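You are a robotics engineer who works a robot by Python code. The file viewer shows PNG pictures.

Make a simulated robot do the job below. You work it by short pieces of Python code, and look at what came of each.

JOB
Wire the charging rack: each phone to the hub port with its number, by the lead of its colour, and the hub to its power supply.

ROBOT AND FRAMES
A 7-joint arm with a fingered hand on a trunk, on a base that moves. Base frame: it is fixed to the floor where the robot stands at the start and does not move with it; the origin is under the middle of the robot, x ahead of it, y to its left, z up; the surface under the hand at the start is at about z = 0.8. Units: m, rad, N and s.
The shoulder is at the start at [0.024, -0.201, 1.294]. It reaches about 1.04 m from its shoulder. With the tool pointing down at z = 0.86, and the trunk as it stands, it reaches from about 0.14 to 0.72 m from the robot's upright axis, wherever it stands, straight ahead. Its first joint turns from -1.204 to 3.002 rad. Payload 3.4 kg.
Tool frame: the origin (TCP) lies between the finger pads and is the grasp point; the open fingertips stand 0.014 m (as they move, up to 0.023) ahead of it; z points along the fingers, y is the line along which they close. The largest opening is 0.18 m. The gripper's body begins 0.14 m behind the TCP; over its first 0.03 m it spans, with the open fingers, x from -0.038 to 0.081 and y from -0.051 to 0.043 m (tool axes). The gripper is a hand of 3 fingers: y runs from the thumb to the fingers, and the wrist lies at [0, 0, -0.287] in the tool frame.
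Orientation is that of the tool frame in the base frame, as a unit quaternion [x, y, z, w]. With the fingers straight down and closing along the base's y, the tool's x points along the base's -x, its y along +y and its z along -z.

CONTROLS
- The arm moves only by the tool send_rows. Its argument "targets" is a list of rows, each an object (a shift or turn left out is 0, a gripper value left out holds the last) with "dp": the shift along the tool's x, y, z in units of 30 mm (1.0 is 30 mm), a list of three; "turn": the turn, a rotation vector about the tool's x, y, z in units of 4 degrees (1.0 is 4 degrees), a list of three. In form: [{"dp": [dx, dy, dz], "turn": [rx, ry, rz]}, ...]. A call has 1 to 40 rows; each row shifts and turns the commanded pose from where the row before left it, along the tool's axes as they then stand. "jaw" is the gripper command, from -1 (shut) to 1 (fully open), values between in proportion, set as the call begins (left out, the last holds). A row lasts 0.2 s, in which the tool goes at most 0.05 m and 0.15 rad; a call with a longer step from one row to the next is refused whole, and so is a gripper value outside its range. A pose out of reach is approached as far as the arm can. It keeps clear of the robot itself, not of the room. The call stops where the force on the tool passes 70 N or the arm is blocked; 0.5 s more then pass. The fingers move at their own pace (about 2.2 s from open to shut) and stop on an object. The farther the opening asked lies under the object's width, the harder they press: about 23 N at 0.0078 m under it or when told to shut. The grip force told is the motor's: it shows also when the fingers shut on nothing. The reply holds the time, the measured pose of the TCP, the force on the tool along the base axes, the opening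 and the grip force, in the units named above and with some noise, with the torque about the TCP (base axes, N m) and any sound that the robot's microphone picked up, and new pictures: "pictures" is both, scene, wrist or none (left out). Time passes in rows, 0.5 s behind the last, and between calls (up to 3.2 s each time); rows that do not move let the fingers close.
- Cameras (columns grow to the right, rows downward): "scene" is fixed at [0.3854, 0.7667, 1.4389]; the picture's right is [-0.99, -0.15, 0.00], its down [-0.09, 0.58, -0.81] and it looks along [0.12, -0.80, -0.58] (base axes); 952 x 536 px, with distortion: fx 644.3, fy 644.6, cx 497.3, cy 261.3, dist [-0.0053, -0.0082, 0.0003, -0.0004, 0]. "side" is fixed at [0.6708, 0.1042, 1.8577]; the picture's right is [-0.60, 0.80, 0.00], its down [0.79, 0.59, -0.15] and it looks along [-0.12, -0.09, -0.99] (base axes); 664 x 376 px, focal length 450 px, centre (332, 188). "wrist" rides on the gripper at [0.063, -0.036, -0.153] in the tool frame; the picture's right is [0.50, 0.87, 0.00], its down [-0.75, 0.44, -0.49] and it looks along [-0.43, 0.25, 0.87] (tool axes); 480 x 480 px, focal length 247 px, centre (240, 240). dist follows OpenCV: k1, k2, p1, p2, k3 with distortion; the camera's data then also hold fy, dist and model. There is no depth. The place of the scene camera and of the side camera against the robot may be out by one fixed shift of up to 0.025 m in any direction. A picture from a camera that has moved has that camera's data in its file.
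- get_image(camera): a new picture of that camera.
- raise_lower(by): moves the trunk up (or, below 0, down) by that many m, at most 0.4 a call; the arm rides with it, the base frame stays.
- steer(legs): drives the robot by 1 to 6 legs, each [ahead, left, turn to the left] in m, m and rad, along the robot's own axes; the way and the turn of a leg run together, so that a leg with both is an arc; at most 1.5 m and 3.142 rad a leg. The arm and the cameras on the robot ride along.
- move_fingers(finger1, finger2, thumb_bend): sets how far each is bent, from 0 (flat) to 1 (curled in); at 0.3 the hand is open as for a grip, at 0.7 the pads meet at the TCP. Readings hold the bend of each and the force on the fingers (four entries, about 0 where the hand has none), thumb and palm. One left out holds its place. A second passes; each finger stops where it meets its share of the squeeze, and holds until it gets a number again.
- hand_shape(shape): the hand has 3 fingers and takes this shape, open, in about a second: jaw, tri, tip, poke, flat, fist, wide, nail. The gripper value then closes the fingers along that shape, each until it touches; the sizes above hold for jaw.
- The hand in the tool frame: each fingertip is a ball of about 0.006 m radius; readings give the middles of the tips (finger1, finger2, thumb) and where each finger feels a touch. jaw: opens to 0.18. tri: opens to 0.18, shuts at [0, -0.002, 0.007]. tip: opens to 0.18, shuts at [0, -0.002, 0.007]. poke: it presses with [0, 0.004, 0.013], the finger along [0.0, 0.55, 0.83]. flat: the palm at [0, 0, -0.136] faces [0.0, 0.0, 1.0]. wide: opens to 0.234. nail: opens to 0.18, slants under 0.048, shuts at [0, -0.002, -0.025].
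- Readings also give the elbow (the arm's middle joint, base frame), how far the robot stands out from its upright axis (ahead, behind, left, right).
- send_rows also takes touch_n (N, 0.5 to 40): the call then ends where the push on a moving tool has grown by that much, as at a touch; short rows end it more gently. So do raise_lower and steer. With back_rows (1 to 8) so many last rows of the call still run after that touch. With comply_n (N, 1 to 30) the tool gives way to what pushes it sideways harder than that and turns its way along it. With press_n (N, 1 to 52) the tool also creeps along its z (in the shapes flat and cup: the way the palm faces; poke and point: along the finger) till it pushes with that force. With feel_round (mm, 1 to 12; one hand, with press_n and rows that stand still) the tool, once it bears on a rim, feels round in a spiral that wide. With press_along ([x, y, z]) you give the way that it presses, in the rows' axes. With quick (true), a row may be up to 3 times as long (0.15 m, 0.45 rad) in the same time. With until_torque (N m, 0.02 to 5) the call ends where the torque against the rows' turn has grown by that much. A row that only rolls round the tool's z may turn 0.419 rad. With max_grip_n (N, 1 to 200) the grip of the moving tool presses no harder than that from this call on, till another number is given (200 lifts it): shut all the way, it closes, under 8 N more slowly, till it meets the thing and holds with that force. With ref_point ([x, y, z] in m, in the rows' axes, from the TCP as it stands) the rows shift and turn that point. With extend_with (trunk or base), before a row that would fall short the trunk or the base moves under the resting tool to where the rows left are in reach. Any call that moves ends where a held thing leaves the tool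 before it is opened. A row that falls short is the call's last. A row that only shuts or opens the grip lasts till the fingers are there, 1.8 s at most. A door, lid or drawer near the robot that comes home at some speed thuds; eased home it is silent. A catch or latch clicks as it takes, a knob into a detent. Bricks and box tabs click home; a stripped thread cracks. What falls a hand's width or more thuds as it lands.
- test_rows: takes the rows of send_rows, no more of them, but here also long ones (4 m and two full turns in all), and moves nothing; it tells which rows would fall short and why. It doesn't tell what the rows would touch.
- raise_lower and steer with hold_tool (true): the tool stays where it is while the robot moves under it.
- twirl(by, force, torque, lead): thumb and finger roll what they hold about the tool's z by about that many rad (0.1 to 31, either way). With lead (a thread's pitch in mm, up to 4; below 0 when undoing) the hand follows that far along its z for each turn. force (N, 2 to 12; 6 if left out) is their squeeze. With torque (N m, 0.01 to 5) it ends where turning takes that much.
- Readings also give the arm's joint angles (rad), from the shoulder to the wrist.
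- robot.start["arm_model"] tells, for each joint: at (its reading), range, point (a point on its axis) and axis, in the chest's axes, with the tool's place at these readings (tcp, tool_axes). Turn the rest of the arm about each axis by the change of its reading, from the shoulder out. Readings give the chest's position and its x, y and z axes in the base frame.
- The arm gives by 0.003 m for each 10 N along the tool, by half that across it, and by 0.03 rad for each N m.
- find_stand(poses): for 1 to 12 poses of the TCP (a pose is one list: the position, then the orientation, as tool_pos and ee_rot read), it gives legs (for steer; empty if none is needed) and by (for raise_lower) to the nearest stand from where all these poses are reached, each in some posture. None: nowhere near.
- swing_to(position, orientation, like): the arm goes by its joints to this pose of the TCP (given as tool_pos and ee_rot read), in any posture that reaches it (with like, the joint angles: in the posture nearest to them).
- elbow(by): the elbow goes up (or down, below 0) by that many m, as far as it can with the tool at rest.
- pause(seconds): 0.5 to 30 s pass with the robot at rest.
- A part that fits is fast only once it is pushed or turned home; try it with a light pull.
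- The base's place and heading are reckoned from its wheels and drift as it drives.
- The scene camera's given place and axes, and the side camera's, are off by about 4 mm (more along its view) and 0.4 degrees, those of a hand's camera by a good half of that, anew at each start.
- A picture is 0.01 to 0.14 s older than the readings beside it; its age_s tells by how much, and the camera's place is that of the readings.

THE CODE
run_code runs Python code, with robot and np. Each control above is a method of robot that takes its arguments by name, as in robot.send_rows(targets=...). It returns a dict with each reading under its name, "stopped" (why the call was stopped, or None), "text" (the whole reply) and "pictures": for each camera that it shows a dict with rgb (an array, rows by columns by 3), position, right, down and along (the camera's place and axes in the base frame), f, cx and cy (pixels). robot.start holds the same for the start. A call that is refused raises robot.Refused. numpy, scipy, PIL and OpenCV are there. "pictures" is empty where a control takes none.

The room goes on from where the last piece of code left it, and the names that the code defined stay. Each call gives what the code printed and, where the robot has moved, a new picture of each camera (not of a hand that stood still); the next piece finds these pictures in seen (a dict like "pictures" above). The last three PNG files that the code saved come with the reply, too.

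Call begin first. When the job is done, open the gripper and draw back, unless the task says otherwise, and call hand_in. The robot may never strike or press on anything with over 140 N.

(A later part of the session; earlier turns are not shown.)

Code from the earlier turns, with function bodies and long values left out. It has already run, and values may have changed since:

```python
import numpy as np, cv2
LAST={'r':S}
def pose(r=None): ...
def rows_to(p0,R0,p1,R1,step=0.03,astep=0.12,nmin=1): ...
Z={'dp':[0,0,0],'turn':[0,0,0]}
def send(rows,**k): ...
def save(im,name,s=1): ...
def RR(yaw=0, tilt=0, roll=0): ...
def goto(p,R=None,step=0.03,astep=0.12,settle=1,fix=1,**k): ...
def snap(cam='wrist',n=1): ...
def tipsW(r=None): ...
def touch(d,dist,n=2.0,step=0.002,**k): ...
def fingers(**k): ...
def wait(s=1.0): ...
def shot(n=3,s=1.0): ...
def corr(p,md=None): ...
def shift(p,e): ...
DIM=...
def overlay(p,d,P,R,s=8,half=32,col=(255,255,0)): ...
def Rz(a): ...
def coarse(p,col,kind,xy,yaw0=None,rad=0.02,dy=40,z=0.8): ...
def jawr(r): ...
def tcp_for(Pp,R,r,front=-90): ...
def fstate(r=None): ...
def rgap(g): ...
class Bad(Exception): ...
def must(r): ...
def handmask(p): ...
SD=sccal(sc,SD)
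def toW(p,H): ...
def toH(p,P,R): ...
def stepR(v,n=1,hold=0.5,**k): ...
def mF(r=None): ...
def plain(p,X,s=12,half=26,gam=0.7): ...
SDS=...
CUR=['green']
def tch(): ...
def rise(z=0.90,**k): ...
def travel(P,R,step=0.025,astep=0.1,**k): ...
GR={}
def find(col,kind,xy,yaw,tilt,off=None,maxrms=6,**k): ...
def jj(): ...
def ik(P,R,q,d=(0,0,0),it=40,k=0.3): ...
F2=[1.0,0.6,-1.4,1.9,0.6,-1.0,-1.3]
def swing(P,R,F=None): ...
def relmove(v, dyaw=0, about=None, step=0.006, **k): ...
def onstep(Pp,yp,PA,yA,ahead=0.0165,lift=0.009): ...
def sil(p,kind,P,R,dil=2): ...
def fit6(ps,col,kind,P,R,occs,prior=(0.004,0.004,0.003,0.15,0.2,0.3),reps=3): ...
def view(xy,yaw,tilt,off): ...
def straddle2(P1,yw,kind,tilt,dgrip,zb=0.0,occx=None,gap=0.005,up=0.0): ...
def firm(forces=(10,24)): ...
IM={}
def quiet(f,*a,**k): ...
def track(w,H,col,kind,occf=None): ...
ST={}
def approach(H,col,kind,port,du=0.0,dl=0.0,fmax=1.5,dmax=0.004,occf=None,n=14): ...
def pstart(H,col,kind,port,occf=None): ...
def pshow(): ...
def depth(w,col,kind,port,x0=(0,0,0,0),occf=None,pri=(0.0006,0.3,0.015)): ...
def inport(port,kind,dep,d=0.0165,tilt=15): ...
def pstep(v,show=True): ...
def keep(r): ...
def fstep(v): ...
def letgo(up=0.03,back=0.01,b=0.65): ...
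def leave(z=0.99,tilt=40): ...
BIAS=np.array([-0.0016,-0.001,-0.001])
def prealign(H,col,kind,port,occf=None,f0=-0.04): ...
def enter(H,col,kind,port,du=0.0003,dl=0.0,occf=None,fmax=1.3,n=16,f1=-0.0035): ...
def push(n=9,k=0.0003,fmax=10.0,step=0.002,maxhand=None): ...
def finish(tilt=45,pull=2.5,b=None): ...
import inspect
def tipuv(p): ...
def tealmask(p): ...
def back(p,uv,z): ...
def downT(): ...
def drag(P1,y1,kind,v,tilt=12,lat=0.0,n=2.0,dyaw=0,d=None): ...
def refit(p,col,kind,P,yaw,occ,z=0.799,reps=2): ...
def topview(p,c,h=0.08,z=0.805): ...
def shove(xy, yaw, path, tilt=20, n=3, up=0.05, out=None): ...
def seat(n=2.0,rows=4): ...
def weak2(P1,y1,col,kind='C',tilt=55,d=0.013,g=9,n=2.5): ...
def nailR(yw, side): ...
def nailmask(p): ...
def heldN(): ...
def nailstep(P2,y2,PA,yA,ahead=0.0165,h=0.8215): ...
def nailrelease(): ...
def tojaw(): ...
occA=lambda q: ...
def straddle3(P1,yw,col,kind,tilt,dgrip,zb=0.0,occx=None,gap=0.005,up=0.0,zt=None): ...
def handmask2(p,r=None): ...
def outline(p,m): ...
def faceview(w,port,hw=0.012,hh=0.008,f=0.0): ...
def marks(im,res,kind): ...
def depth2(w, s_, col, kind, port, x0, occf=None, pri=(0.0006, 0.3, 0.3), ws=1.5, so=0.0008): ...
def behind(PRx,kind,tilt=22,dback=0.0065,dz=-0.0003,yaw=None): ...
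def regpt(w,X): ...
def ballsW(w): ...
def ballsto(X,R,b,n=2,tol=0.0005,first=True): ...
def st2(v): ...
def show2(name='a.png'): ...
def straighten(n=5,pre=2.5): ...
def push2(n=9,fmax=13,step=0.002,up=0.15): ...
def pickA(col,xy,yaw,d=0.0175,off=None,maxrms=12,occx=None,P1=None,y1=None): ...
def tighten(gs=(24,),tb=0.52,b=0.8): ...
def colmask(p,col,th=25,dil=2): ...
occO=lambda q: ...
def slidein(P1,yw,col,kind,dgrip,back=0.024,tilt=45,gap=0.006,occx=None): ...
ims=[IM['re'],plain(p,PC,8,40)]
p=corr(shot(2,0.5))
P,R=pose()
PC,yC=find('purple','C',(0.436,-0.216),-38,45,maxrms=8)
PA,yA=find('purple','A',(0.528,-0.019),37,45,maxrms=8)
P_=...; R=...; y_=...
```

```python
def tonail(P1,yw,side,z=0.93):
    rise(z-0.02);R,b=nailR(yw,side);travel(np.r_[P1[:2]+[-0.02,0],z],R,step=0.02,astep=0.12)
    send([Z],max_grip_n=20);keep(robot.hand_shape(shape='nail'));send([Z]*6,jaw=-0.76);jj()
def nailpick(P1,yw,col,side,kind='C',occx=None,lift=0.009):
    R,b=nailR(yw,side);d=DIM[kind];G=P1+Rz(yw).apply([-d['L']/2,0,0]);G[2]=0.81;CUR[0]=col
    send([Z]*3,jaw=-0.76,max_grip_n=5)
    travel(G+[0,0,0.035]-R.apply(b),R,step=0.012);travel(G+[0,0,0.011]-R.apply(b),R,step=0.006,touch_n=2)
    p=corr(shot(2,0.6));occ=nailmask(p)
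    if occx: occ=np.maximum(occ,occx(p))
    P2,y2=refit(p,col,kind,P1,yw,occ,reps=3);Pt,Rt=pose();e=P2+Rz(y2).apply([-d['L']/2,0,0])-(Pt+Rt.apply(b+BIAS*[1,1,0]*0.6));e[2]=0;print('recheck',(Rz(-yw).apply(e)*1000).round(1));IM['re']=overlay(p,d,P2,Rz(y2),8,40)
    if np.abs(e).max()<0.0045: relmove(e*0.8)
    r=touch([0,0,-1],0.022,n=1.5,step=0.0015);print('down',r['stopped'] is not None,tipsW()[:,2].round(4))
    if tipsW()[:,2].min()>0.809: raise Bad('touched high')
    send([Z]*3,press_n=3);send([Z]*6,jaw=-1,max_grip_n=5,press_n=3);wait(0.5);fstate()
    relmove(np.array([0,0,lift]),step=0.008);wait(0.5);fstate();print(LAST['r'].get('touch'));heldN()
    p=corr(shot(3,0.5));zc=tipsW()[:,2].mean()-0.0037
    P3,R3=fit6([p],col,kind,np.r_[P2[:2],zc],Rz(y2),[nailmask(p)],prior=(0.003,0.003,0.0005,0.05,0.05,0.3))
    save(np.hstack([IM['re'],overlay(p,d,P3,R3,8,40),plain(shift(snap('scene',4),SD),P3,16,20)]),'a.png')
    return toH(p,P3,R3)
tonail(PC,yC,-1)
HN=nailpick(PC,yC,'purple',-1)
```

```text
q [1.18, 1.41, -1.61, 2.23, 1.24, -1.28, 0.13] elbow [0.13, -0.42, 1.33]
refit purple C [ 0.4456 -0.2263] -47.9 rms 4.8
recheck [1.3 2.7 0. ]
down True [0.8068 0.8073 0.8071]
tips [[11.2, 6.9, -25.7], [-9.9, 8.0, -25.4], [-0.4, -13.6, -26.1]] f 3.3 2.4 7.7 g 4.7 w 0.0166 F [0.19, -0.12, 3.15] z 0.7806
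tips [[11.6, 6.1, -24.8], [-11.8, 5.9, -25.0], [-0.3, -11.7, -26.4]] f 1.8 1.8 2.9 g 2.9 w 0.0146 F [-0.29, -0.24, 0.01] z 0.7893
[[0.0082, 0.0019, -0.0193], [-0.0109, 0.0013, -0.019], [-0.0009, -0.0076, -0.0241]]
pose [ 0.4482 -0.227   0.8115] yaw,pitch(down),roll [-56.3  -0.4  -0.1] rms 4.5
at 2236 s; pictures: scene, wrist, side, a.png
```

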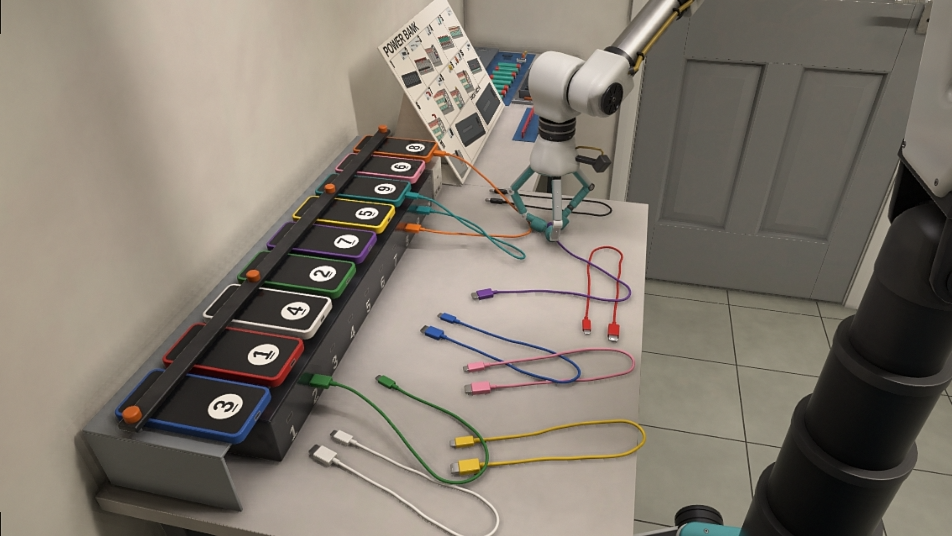

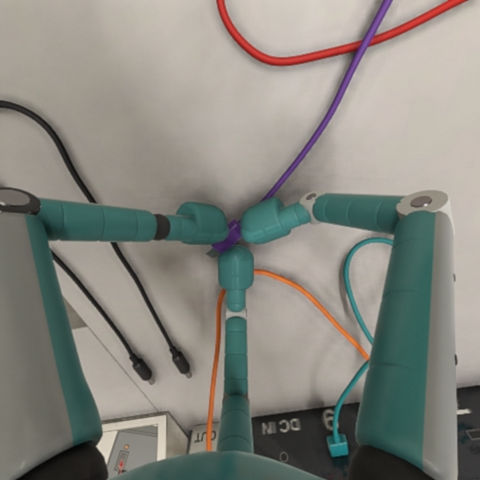

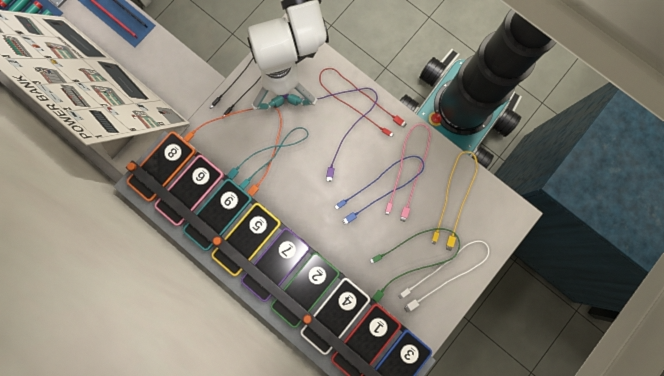

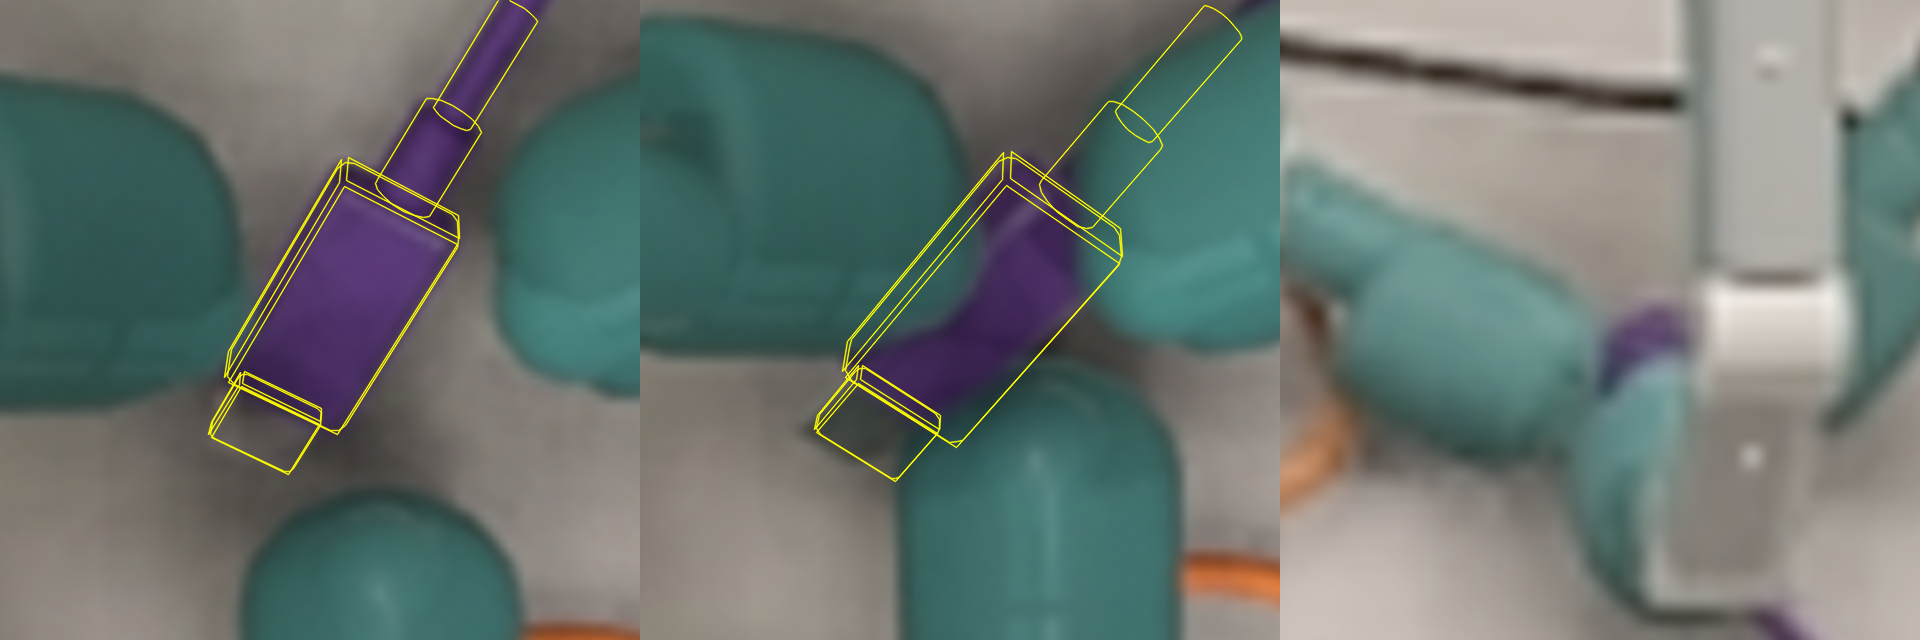

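```python
for i in range(3): wait(1.5);fstate();print(LAST['r'].get('touch'))
p=corr(shot(3,0.5));save(np.hstack([plain(p,tipsW().mean(0),10,32),plain(shift(snap('side',6),SDS),tipsW().mean(0),16,20)]),'a.png')
```

```text
tips [[8.9, 4.8, -26.8], [-10.7, 6.1, -24.8], [0.5, -10.9, -25.0]] f 0.7 2.3 2.6 g 3.5 w 0.0129 F [-0.11, -0.12, -0.24] z 0.7892
[[0.0075, 0.0003, -0.0212], [-0.0103, 0.001, -0.0194], [-0.0021, -0.0077, -0.0229]]
tips [[8.9, 4.8, -26.8], [-10.7, 6.1, -24.8], [0.5, -10.9, -25.0]] f 0.7 2.3 2.6 g 3.6 w 0.0129 F [-0.07, -0.02, -0.02] z 0.7892
[[0.0069, -0.0001, -0.0211], [-0.0103, 0.0006, -0.02], [-0.0028, -0.0079, -0.0236]]
tips [[6.7, 2.2, -28.2], [-8.6, 7.3, -24.4], [-0.5, -9.9, -24.5]] f 0.8 4.1 4.5 g 4.7 w 0.009 F [-0.06, -0.13, 0.3] z 0.7892
[[0.0042, -0.0028, -0.0221], [-0.0086, 0.0021, -0.0178], [-0.0018, -0.0082, -0.023]]
at 2241 s; pictures: scene, wrist, side, a.png
```

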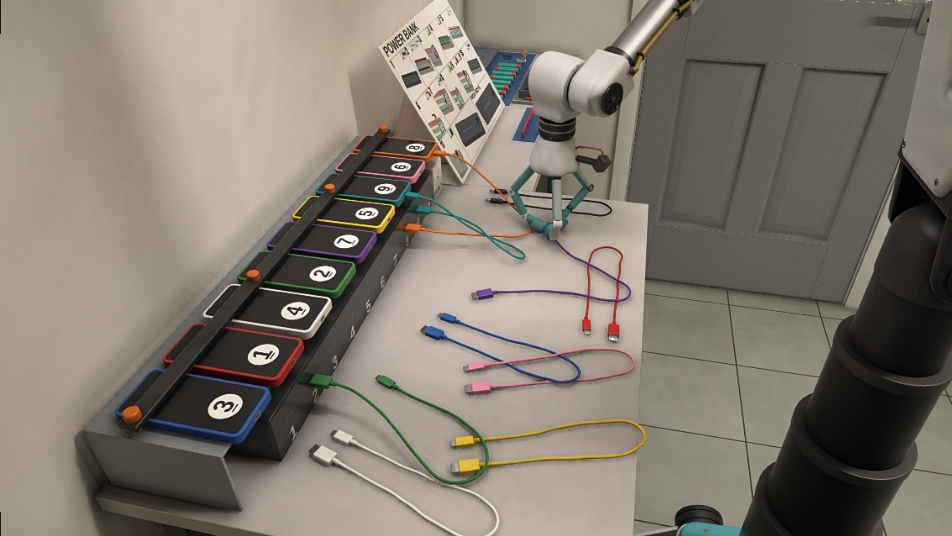

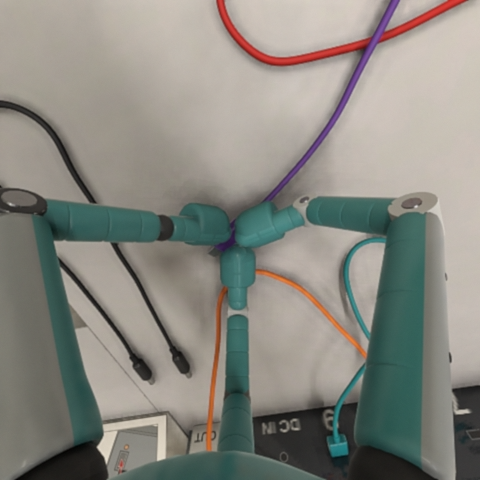

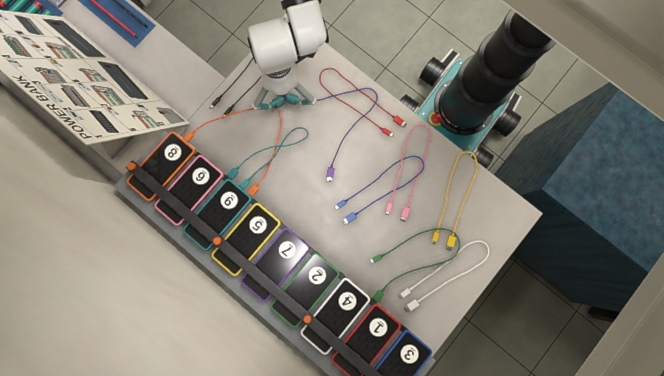

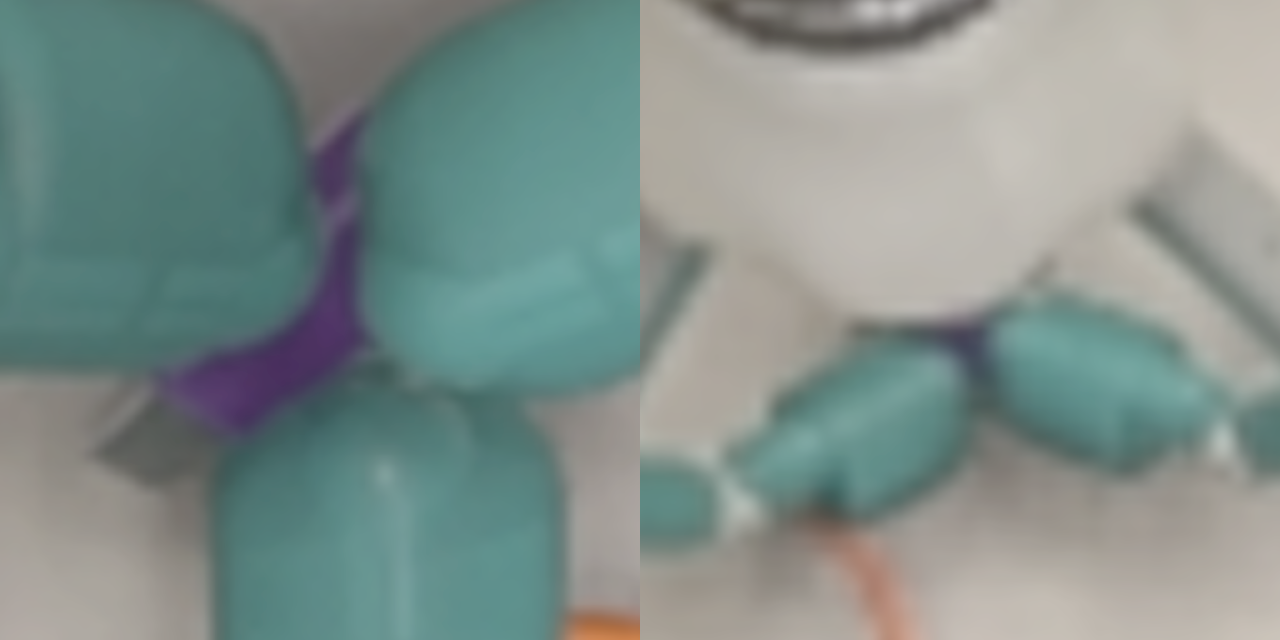

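```python
r=touch([0,0,-1],0.011,n=1.0,step=0.002);print(r['stopped'] is not None,tipsW()[:,2].round(4))
send([Z]*6,jaw=-0.70);fstate()
P,R=pose();goto(P+[0,0,0.012],R,fix=0,step=0.004);P,R=pose();goto(P+[0,0,0.02],R,fix=0,step=0.01)
p=corr(shot(3,0.5));save(topview(p,(0.44,-0.22),0.08),'a.png')
P_,y_=coarse(p,'purple','C',(0.441,-0.218),-55,rad=0.012,dy=32);PC,yC=refit(p,'purple','C',P_,y_,nailmask(p),reps=3);save(overlay(p,DIM['C'],PC,Rz(yC),10,32),'b.png')
```

```text
True [0.817  0.8132 0.814 ]
tips [[17.4, 10.6, -25.1], [-16.6, 10.4, -24.6], [0.1, -19.5, -24.6]] f 0.1 0.1 0.1 g 0.0 w 0.0267 F [-0.07, 0.0, 0.12] z 0.7907
refit purple C [ 0.4504 -0.2286] -61.0 rms 4.0
at 2247 s; pictures: scene, wrist, side, a.png, b.png
```

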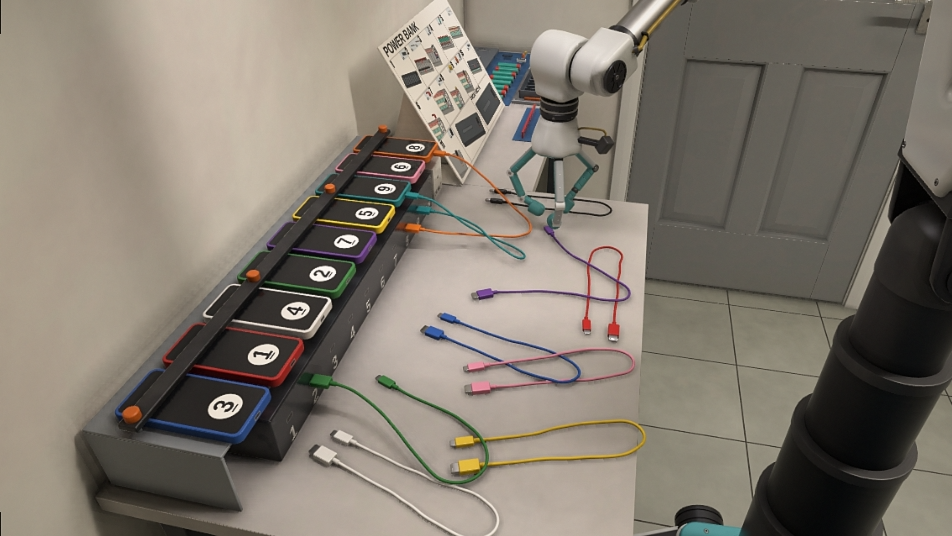

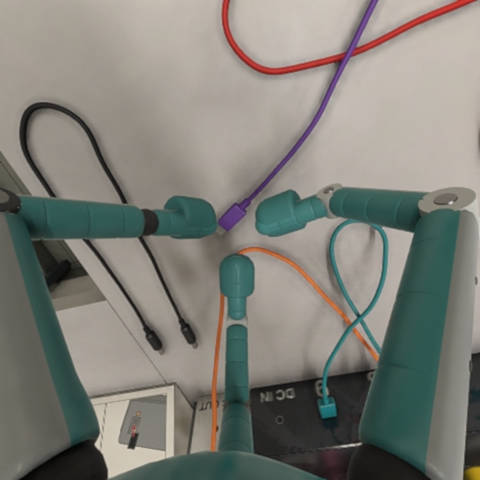

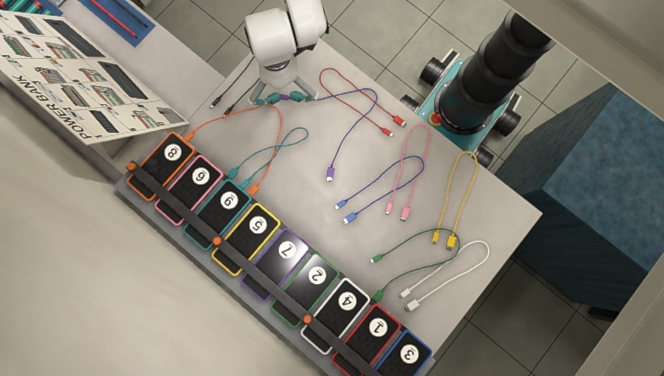

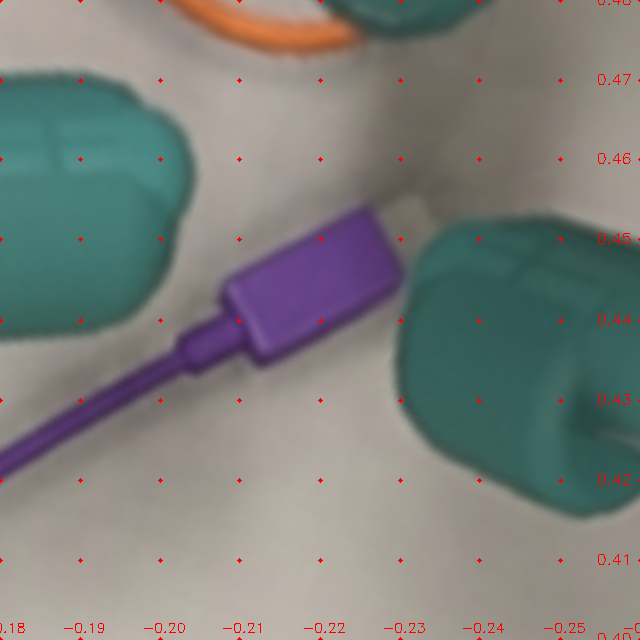

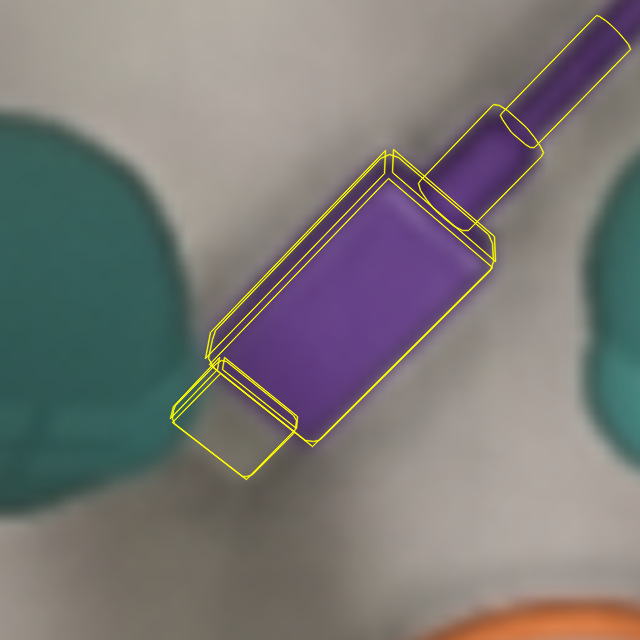

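```python
src=inspect.getsource(nailpick).replace("send([Z]*3,press_n=3);send([Z]*6,jaw=-1,max_grip_n=5,press_n=3)","send([Z]*4,press_n=PN);fstate();send([Z]*6,jaw=-1,max_grip_n=5,press_n=PN)");exec(src);PN=5
P,R=pose();R2_,b=nailR(yC,1);travel(P+[0,0,0.015],R2_,step=0.02);jj()
HN=nailpick(PC,yC,'purple',1)
wait(1.5);fstate();print(LAST['r'].get('touch'))
```

```text
q [1.1, 1.25, -1.75, 2.05, 1.11, -1.1, -0.64] elbow [0.18, -0.4, 1.3]
refit purple C [ 0.4503 -0.227 ] -61.3 rms 3.6
recheck [-0.8  0.1  0. ]
down True [0.8082 0.8077 0.808 ]
tips [[15.2, 8.3, -25.2], [-15.1, 9.4, -24.6], [-0.1, -16.9, -25.1]] f 0.1 0.1 4.3 g 0.2 w 0.0221 F [-0.74, -1.07, 3.6] z 0.7822
tips [[12.3, 5.1, -25.1], [-13.9, 7.6, -25.5], [-0.1, -12.4, -25.1]] f 3.2 4.8 5.7 g 5.4 w 0.0152 F [-0.26, -0.33, 3.93] z 0.7818
tips [[11.2, 7.6, -25.0], [-12.3, 6.3, -26.0], [0.4, -14.1, -24.7]] f 2.5 3.1 0.8 g 3.8 w 0.0162 F [0.05, -0.23, -0.13] z 0.7886
[[0.0081, 0.0058, -0.0257], [-0.009, 0.0041, -0.0253], [-0.0042, -0.0102, -0.0246]]
pose [ 0.4537 -0.2268  0.81  ] yaw,pitch(down),roll [-61.3  -0.7   0.5] rms 5.7
tips [[12.2, 7.3, -25.2], [-12.3, 6.3, -26.0], [0.4, -12.9, -26.4]] f 2.4 3.5 1.4 g 3.5 w 0.0161 F [0.06, -0.06, -0.23] z 0.7884
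[[0.007, 0.0061, -0.0244], [-0.0091, 0.0043, -0.0246], [-0.0041, -0.0095, -0.0246]]
at 2264 s; pictures: scene, wrist, side, a.png
```

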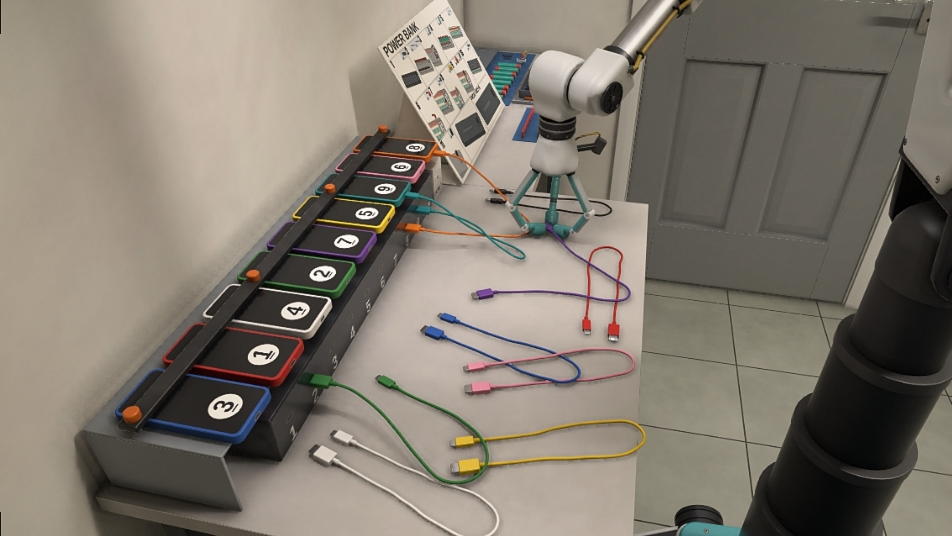

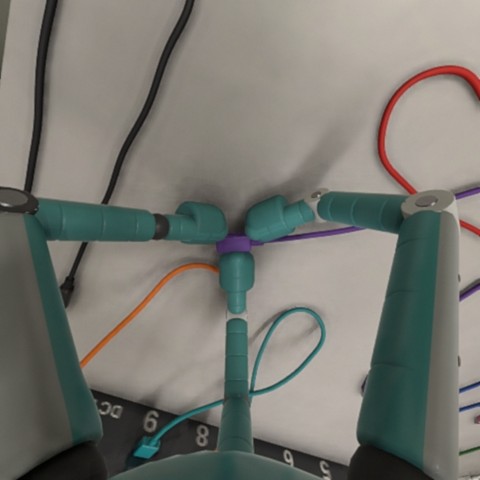

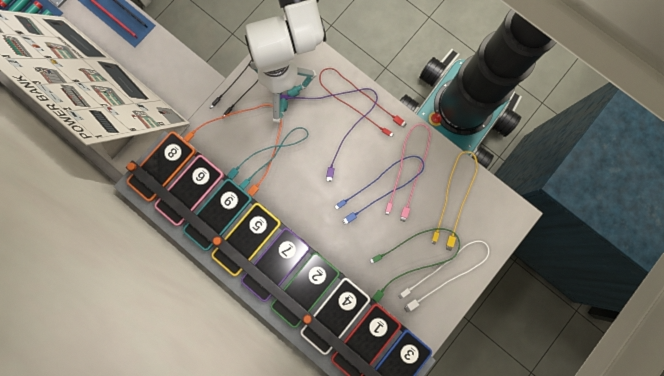

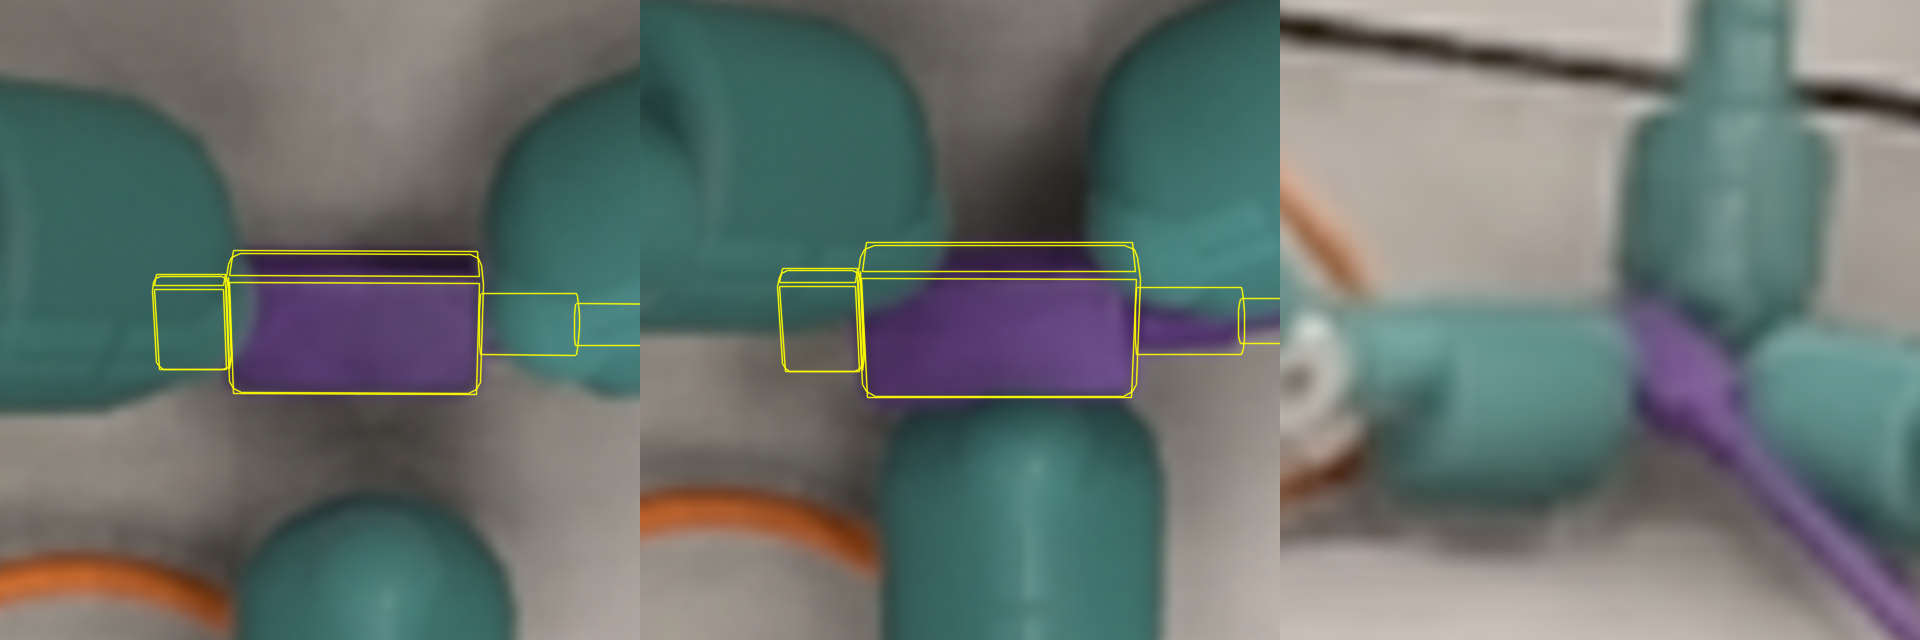

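```python
def ncarry(HN,xy,yaw,z,step=0.012):
    # brings the held plug's front to xy, yaw (deg), centre height z
    p=corr(shot(1,0.5));P0,R0=toW(p,HN);y0=R0.as_euler('ZYX')[0]
    relmove(np.r_[xy,z]-P0,np.radians(yaw)-y0,P0,step=step);heldN();fstate()
ncarry(HN,(0.452,-0.222),-58,0.825);ncarry(HN,(0.45,-0.15),-35,0.832);ncarry(HN,(0.485,-0.09),0,0.83);ncarry(HN,(0.535,-0.052),15,0.82)
p=corr(shot(3,0.5));P_,y_=coarse(p,'purple','A',(PA+Rz(yA).apply([-0.0116,0,0]))[:2],np.degrees(yA),rad=0.01,dy=20);PA,yA=refit(p,'purple','A',P_,y_,nailmask(p),reps=3)
P3,R3=toW(p,HN);save(np.hstack([overlay(p,DIM['A'],PA,Rz(yA),10,32),overlay(p,DIM['C'],P3,R3,10,32)]),'a.png')
```

```text
tips [[12.2, 7.3, -25.2], [-12.3, 6.3, -26.0], [0.4, -12.9, -26.4]] f 2.5 3.5 1.4 g 3.3 w 0.0161 F [0.6, -0.2, 0.1] z 0.8034
tips [[12.2, 7.3, -25.2], [-11.5, 6.6, -25.0], [0.4, -12.9, -26.4]] f 2.1 3.2 1.1 g 3.6 w 0.0162 F [0.5, -0.6, -0.4] z 0.8103
tips [[12.2, 7.3, -25.2], [-12.1, 7.7, -26.3], [0.4, -12.9, -26.4]] f 2.4 3.5 1.3 g 4.1 w 0.0162 F [0.5, -0.4, -0.3] z 0.8088
tips [[12.2, 7.3, -25.2], [-12.1, 7.7, -26.3], [0.4, -12.9, -26.4]] f 2.3 3.6 1.4 g 3.5 w 0.0162 F [-0.3, 0.1, -0.2] z 0.7976
refit purple A [ 0.5306 -0.0164] 22.6 rms 5.4
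at 2275 s; pictures: scene, wrist, side, a.png
```

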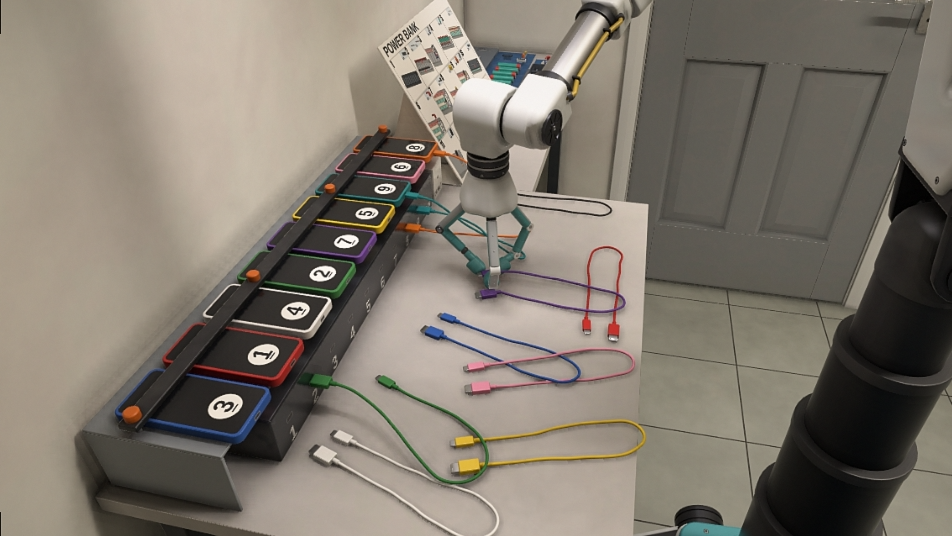

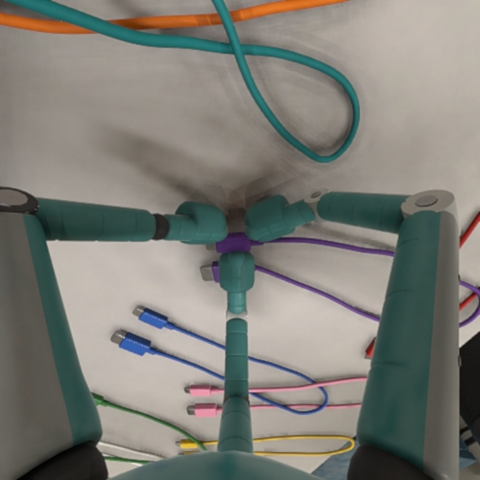

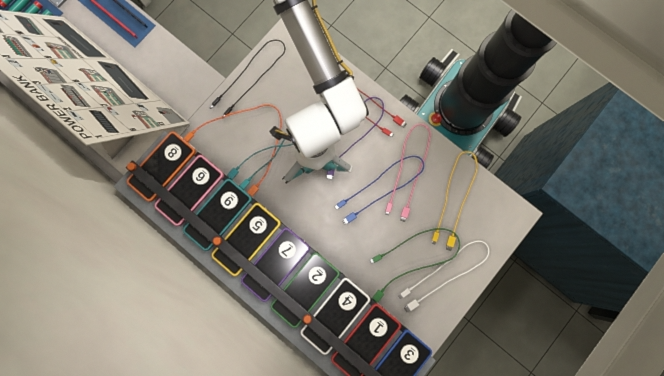

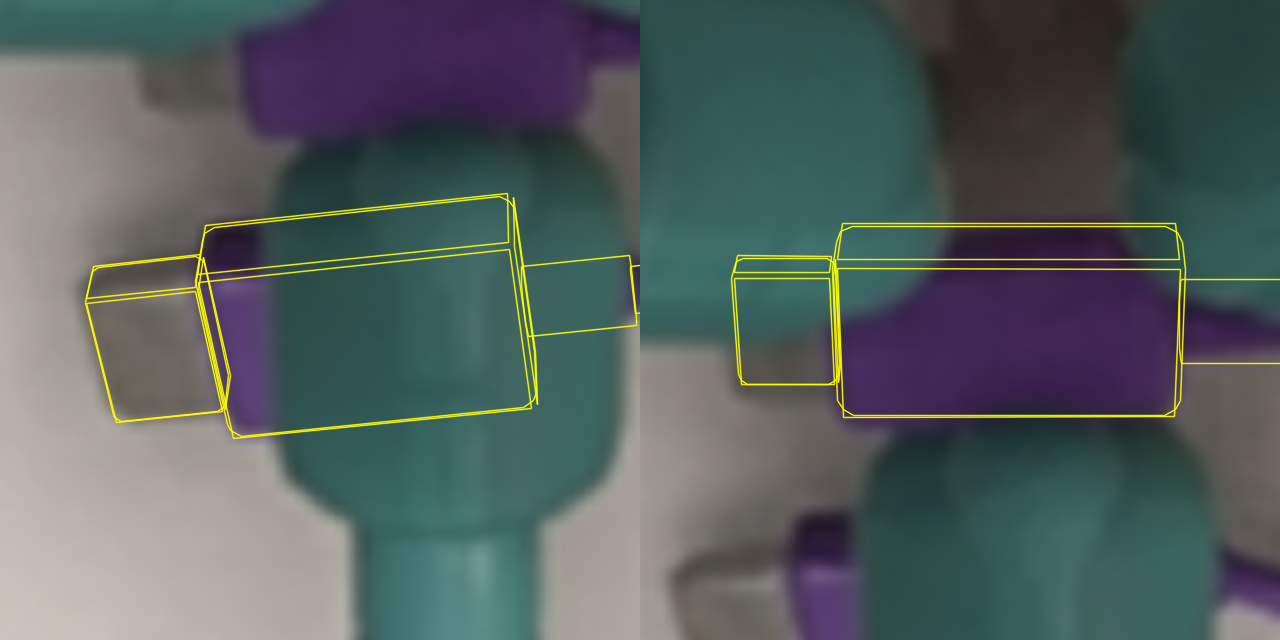

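```python
def nailrelease():
    r=touch([0,0,-1],0.012,n=1.0,step=0.001);print('on step',r['stopped'] is not None,tipsW()[:,2].round(4));fstate()
    if tipsW()[:,2].mean()>0.8158: r=touch([0,0,-1],tipsW()[:,2].mean()-0.8135,n=1.2,step=0.001);print('on step',r['stopped'] is not None,tipsW()[:,2].round(4))
    send([Z]*5,jaw=-0.72);fstate()
    P,R=pose();goto(P+[0,0,0.012],R,fix=0,step=0.004);P,R=pose();goto(P+[-0.02,0,0.035],R,fix=0,step=0.012)
def place(HN,PA,yA,ahead=0.0175,dl=-0.0005):
    T=PA+Rz(yA).apply([ahead,dl,0]);ncarry(HN,T[:2],np.degrees(yA),0.8175,step=0.006)
    p=corr(shot(2,0.6));P0,R0=toW(p,HN);e=T-P0;e[2]=0;print('off',(e*1000).round(1))
    if np.abs(e).max()>0.001: relmove(e*0.7)
    IM['pl']=np.hstack([overlay(p,DIM['A'],PA,Rz(yA),10,32),overlay(p,DIM['C'],P0,R0,10,32)]);return T
def fromnail(T,yw):
    P,R=pose();travel(np.r_[P[0]-0.04,P[1],0.92],R,step=0.02);tojaw()
    travel(np.r_[T[:2],0.8]+Rz(yw).apply([-0.06,0.055,0.11]),RR(np.degrees(yw),45,-90),step=0.02)
    p=view(T[:2],np.degrees(yw),45,(-0.05,0.055,0.06));s_=shift(snap('scene',5),SD)
    save(np.hstack([topview(p,T[:2]-Rz(yw).apply([0.015,0,0])[:2],0.06,0.811),plain(s_,T,16,20)]),'a.png');return p
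T=place(HN,PA,yA);save(IM['pl'],'b.png');nailrelease();p=fromnail(T,yA)
```

```text
tips [[12.2, 7.3, -25.2], [-12.1, 7.7, -26.3], [0.4, -12.9, -26.4]] f 2.3 3.6 1.6 g 3.6 w 0.0162 F [0.9, -0.1, -0.2] z 0.7935
off [-0.3  0.1  0. ]
on step True [0.8157 0.8164 0.8164]
tips [[10.1, 5.9, -25.6], [-12.1, 7.7, -26.3], [0.4, -12.9, -26.4]] f 2.4 3.6 1.5 g 3.7 w 0.0163 F [0.9, -0.8, 1.1] z 0.7901
on step True [0.8153 0.816  0.816 ]
tips [[15.0, 8.6, -25.9], [-16.3, 8.6, -24.5], [0.3, -16.7, -25.7]] f 0.1 0.1 0.0 g 0.1 w 0.0241 F [0.01, -0.08, 0.53] z 0.7881
at 2297 s; pictures: scene, wrist, side, b.png, a.png
```

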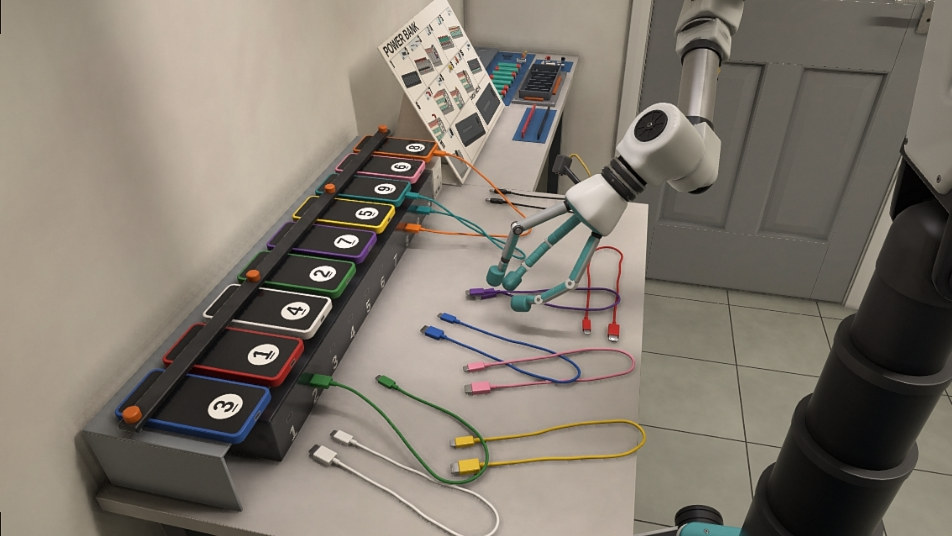

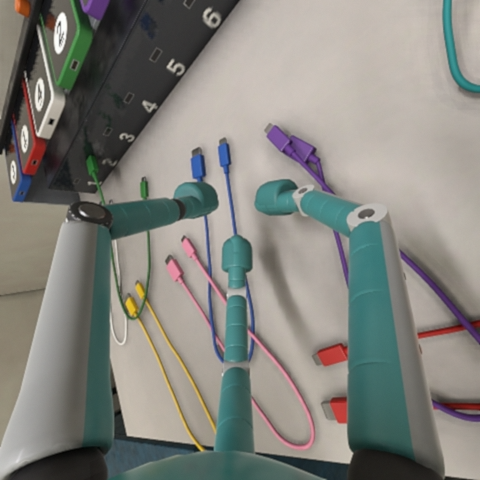

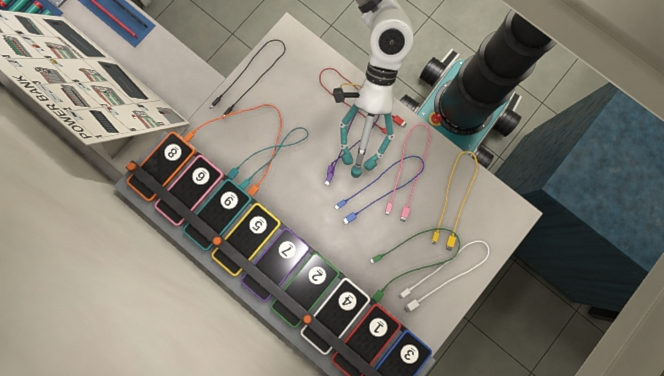

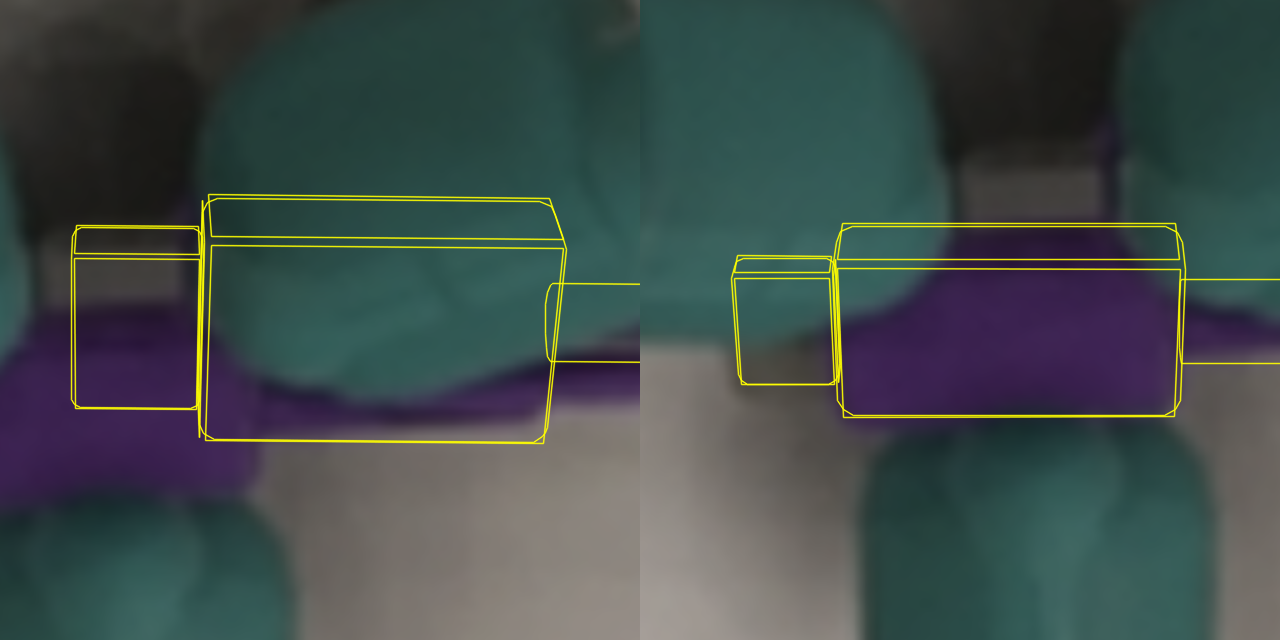

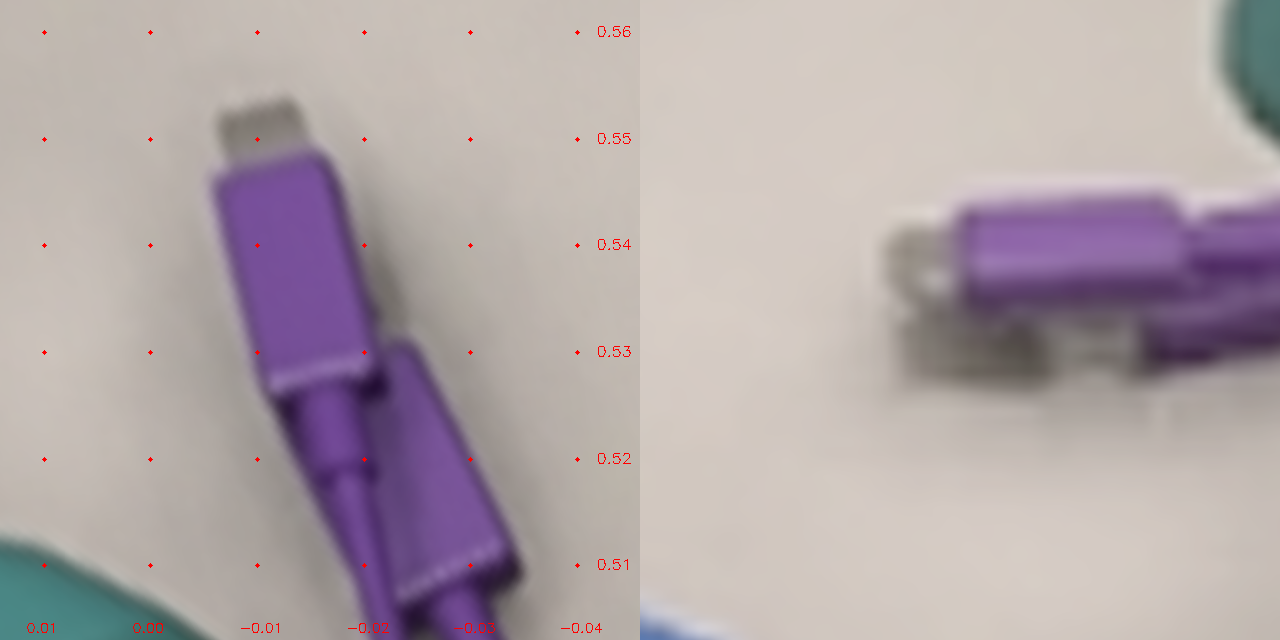

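```python
def pickC(p,col,PC,yC,PA,yA,d=0.014,gap=0.008,occf=None):
    PA,yA=refit(p,col,'A',PA,yA,np.maximum(handmask(p),sil(p,'C',PC,Rz(yC),2)))
    PC,yC=refit(p,col,'C',PC,yC,np.maximum(handmask(p),sil(p,'A',PA,Rz(yA),1)),z=0.806)
    straddle3(PC,yC,col,'C',45,d,zb=0.0068,occx=lambda q:sil(q,'A',PA,Rz(yA),1),up=0.001,gap=gap)
    q=corr(shot(2,0.5));ims=[IM['re'],overlay(q,DIM['C'],PC,Rz(yC),8,40)]
    send([Z],max_grip_n=10);fingers(thumb_bend=0.55);fingers(finger1=0.78,finger2=0.78);fingers(thumb_bend=0.53);fstate();tch()
    q=corr(shot(2,0.5));ims.append(plain(q,PC-Rz(yC).apply([0.008,0,0]),8,40));save(np.hstack(ims),'a.png')
    GR.update(col=col,kind='C',tilt=45,d=d-0.002,strong=True);return PC,yC,PA,yA
PC,yC,PA,yA=pickC(p,'purple',np.array([0.5475,-0.0115,0.809]),np.radians(13),PA,yA)
```

```text
refit purple A [ 0.5313 -0.0172] 21.5 rms 11.1
refit purple C [ 0.5477 -0.0108] 14.7 rms 2.4
refit purple C [ 0.5484 -0.0085] 14.4 rms 5.9
recheck [-0.8  0.6  0. ] -0.3
down True [0.8073 0.8071 0.8253]
tips [[10.5, 3.3, 6.3], [-9.7, 3.3, 4.8], [-0.6, -44.8, 6.6]] f 4.7 4.7 0.0 g 4.7 w 0.0346 F [-0.06, 0.05, 0.21] z 0.8195
   touch [[5.9, 3.9, 6.0], [-6.2, 3.9, 4.9]] below centre [0.2 0.5] tip z [0.8127 0.8138]
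at 2312 s; pictures: scene, wrist, side, a.png
```

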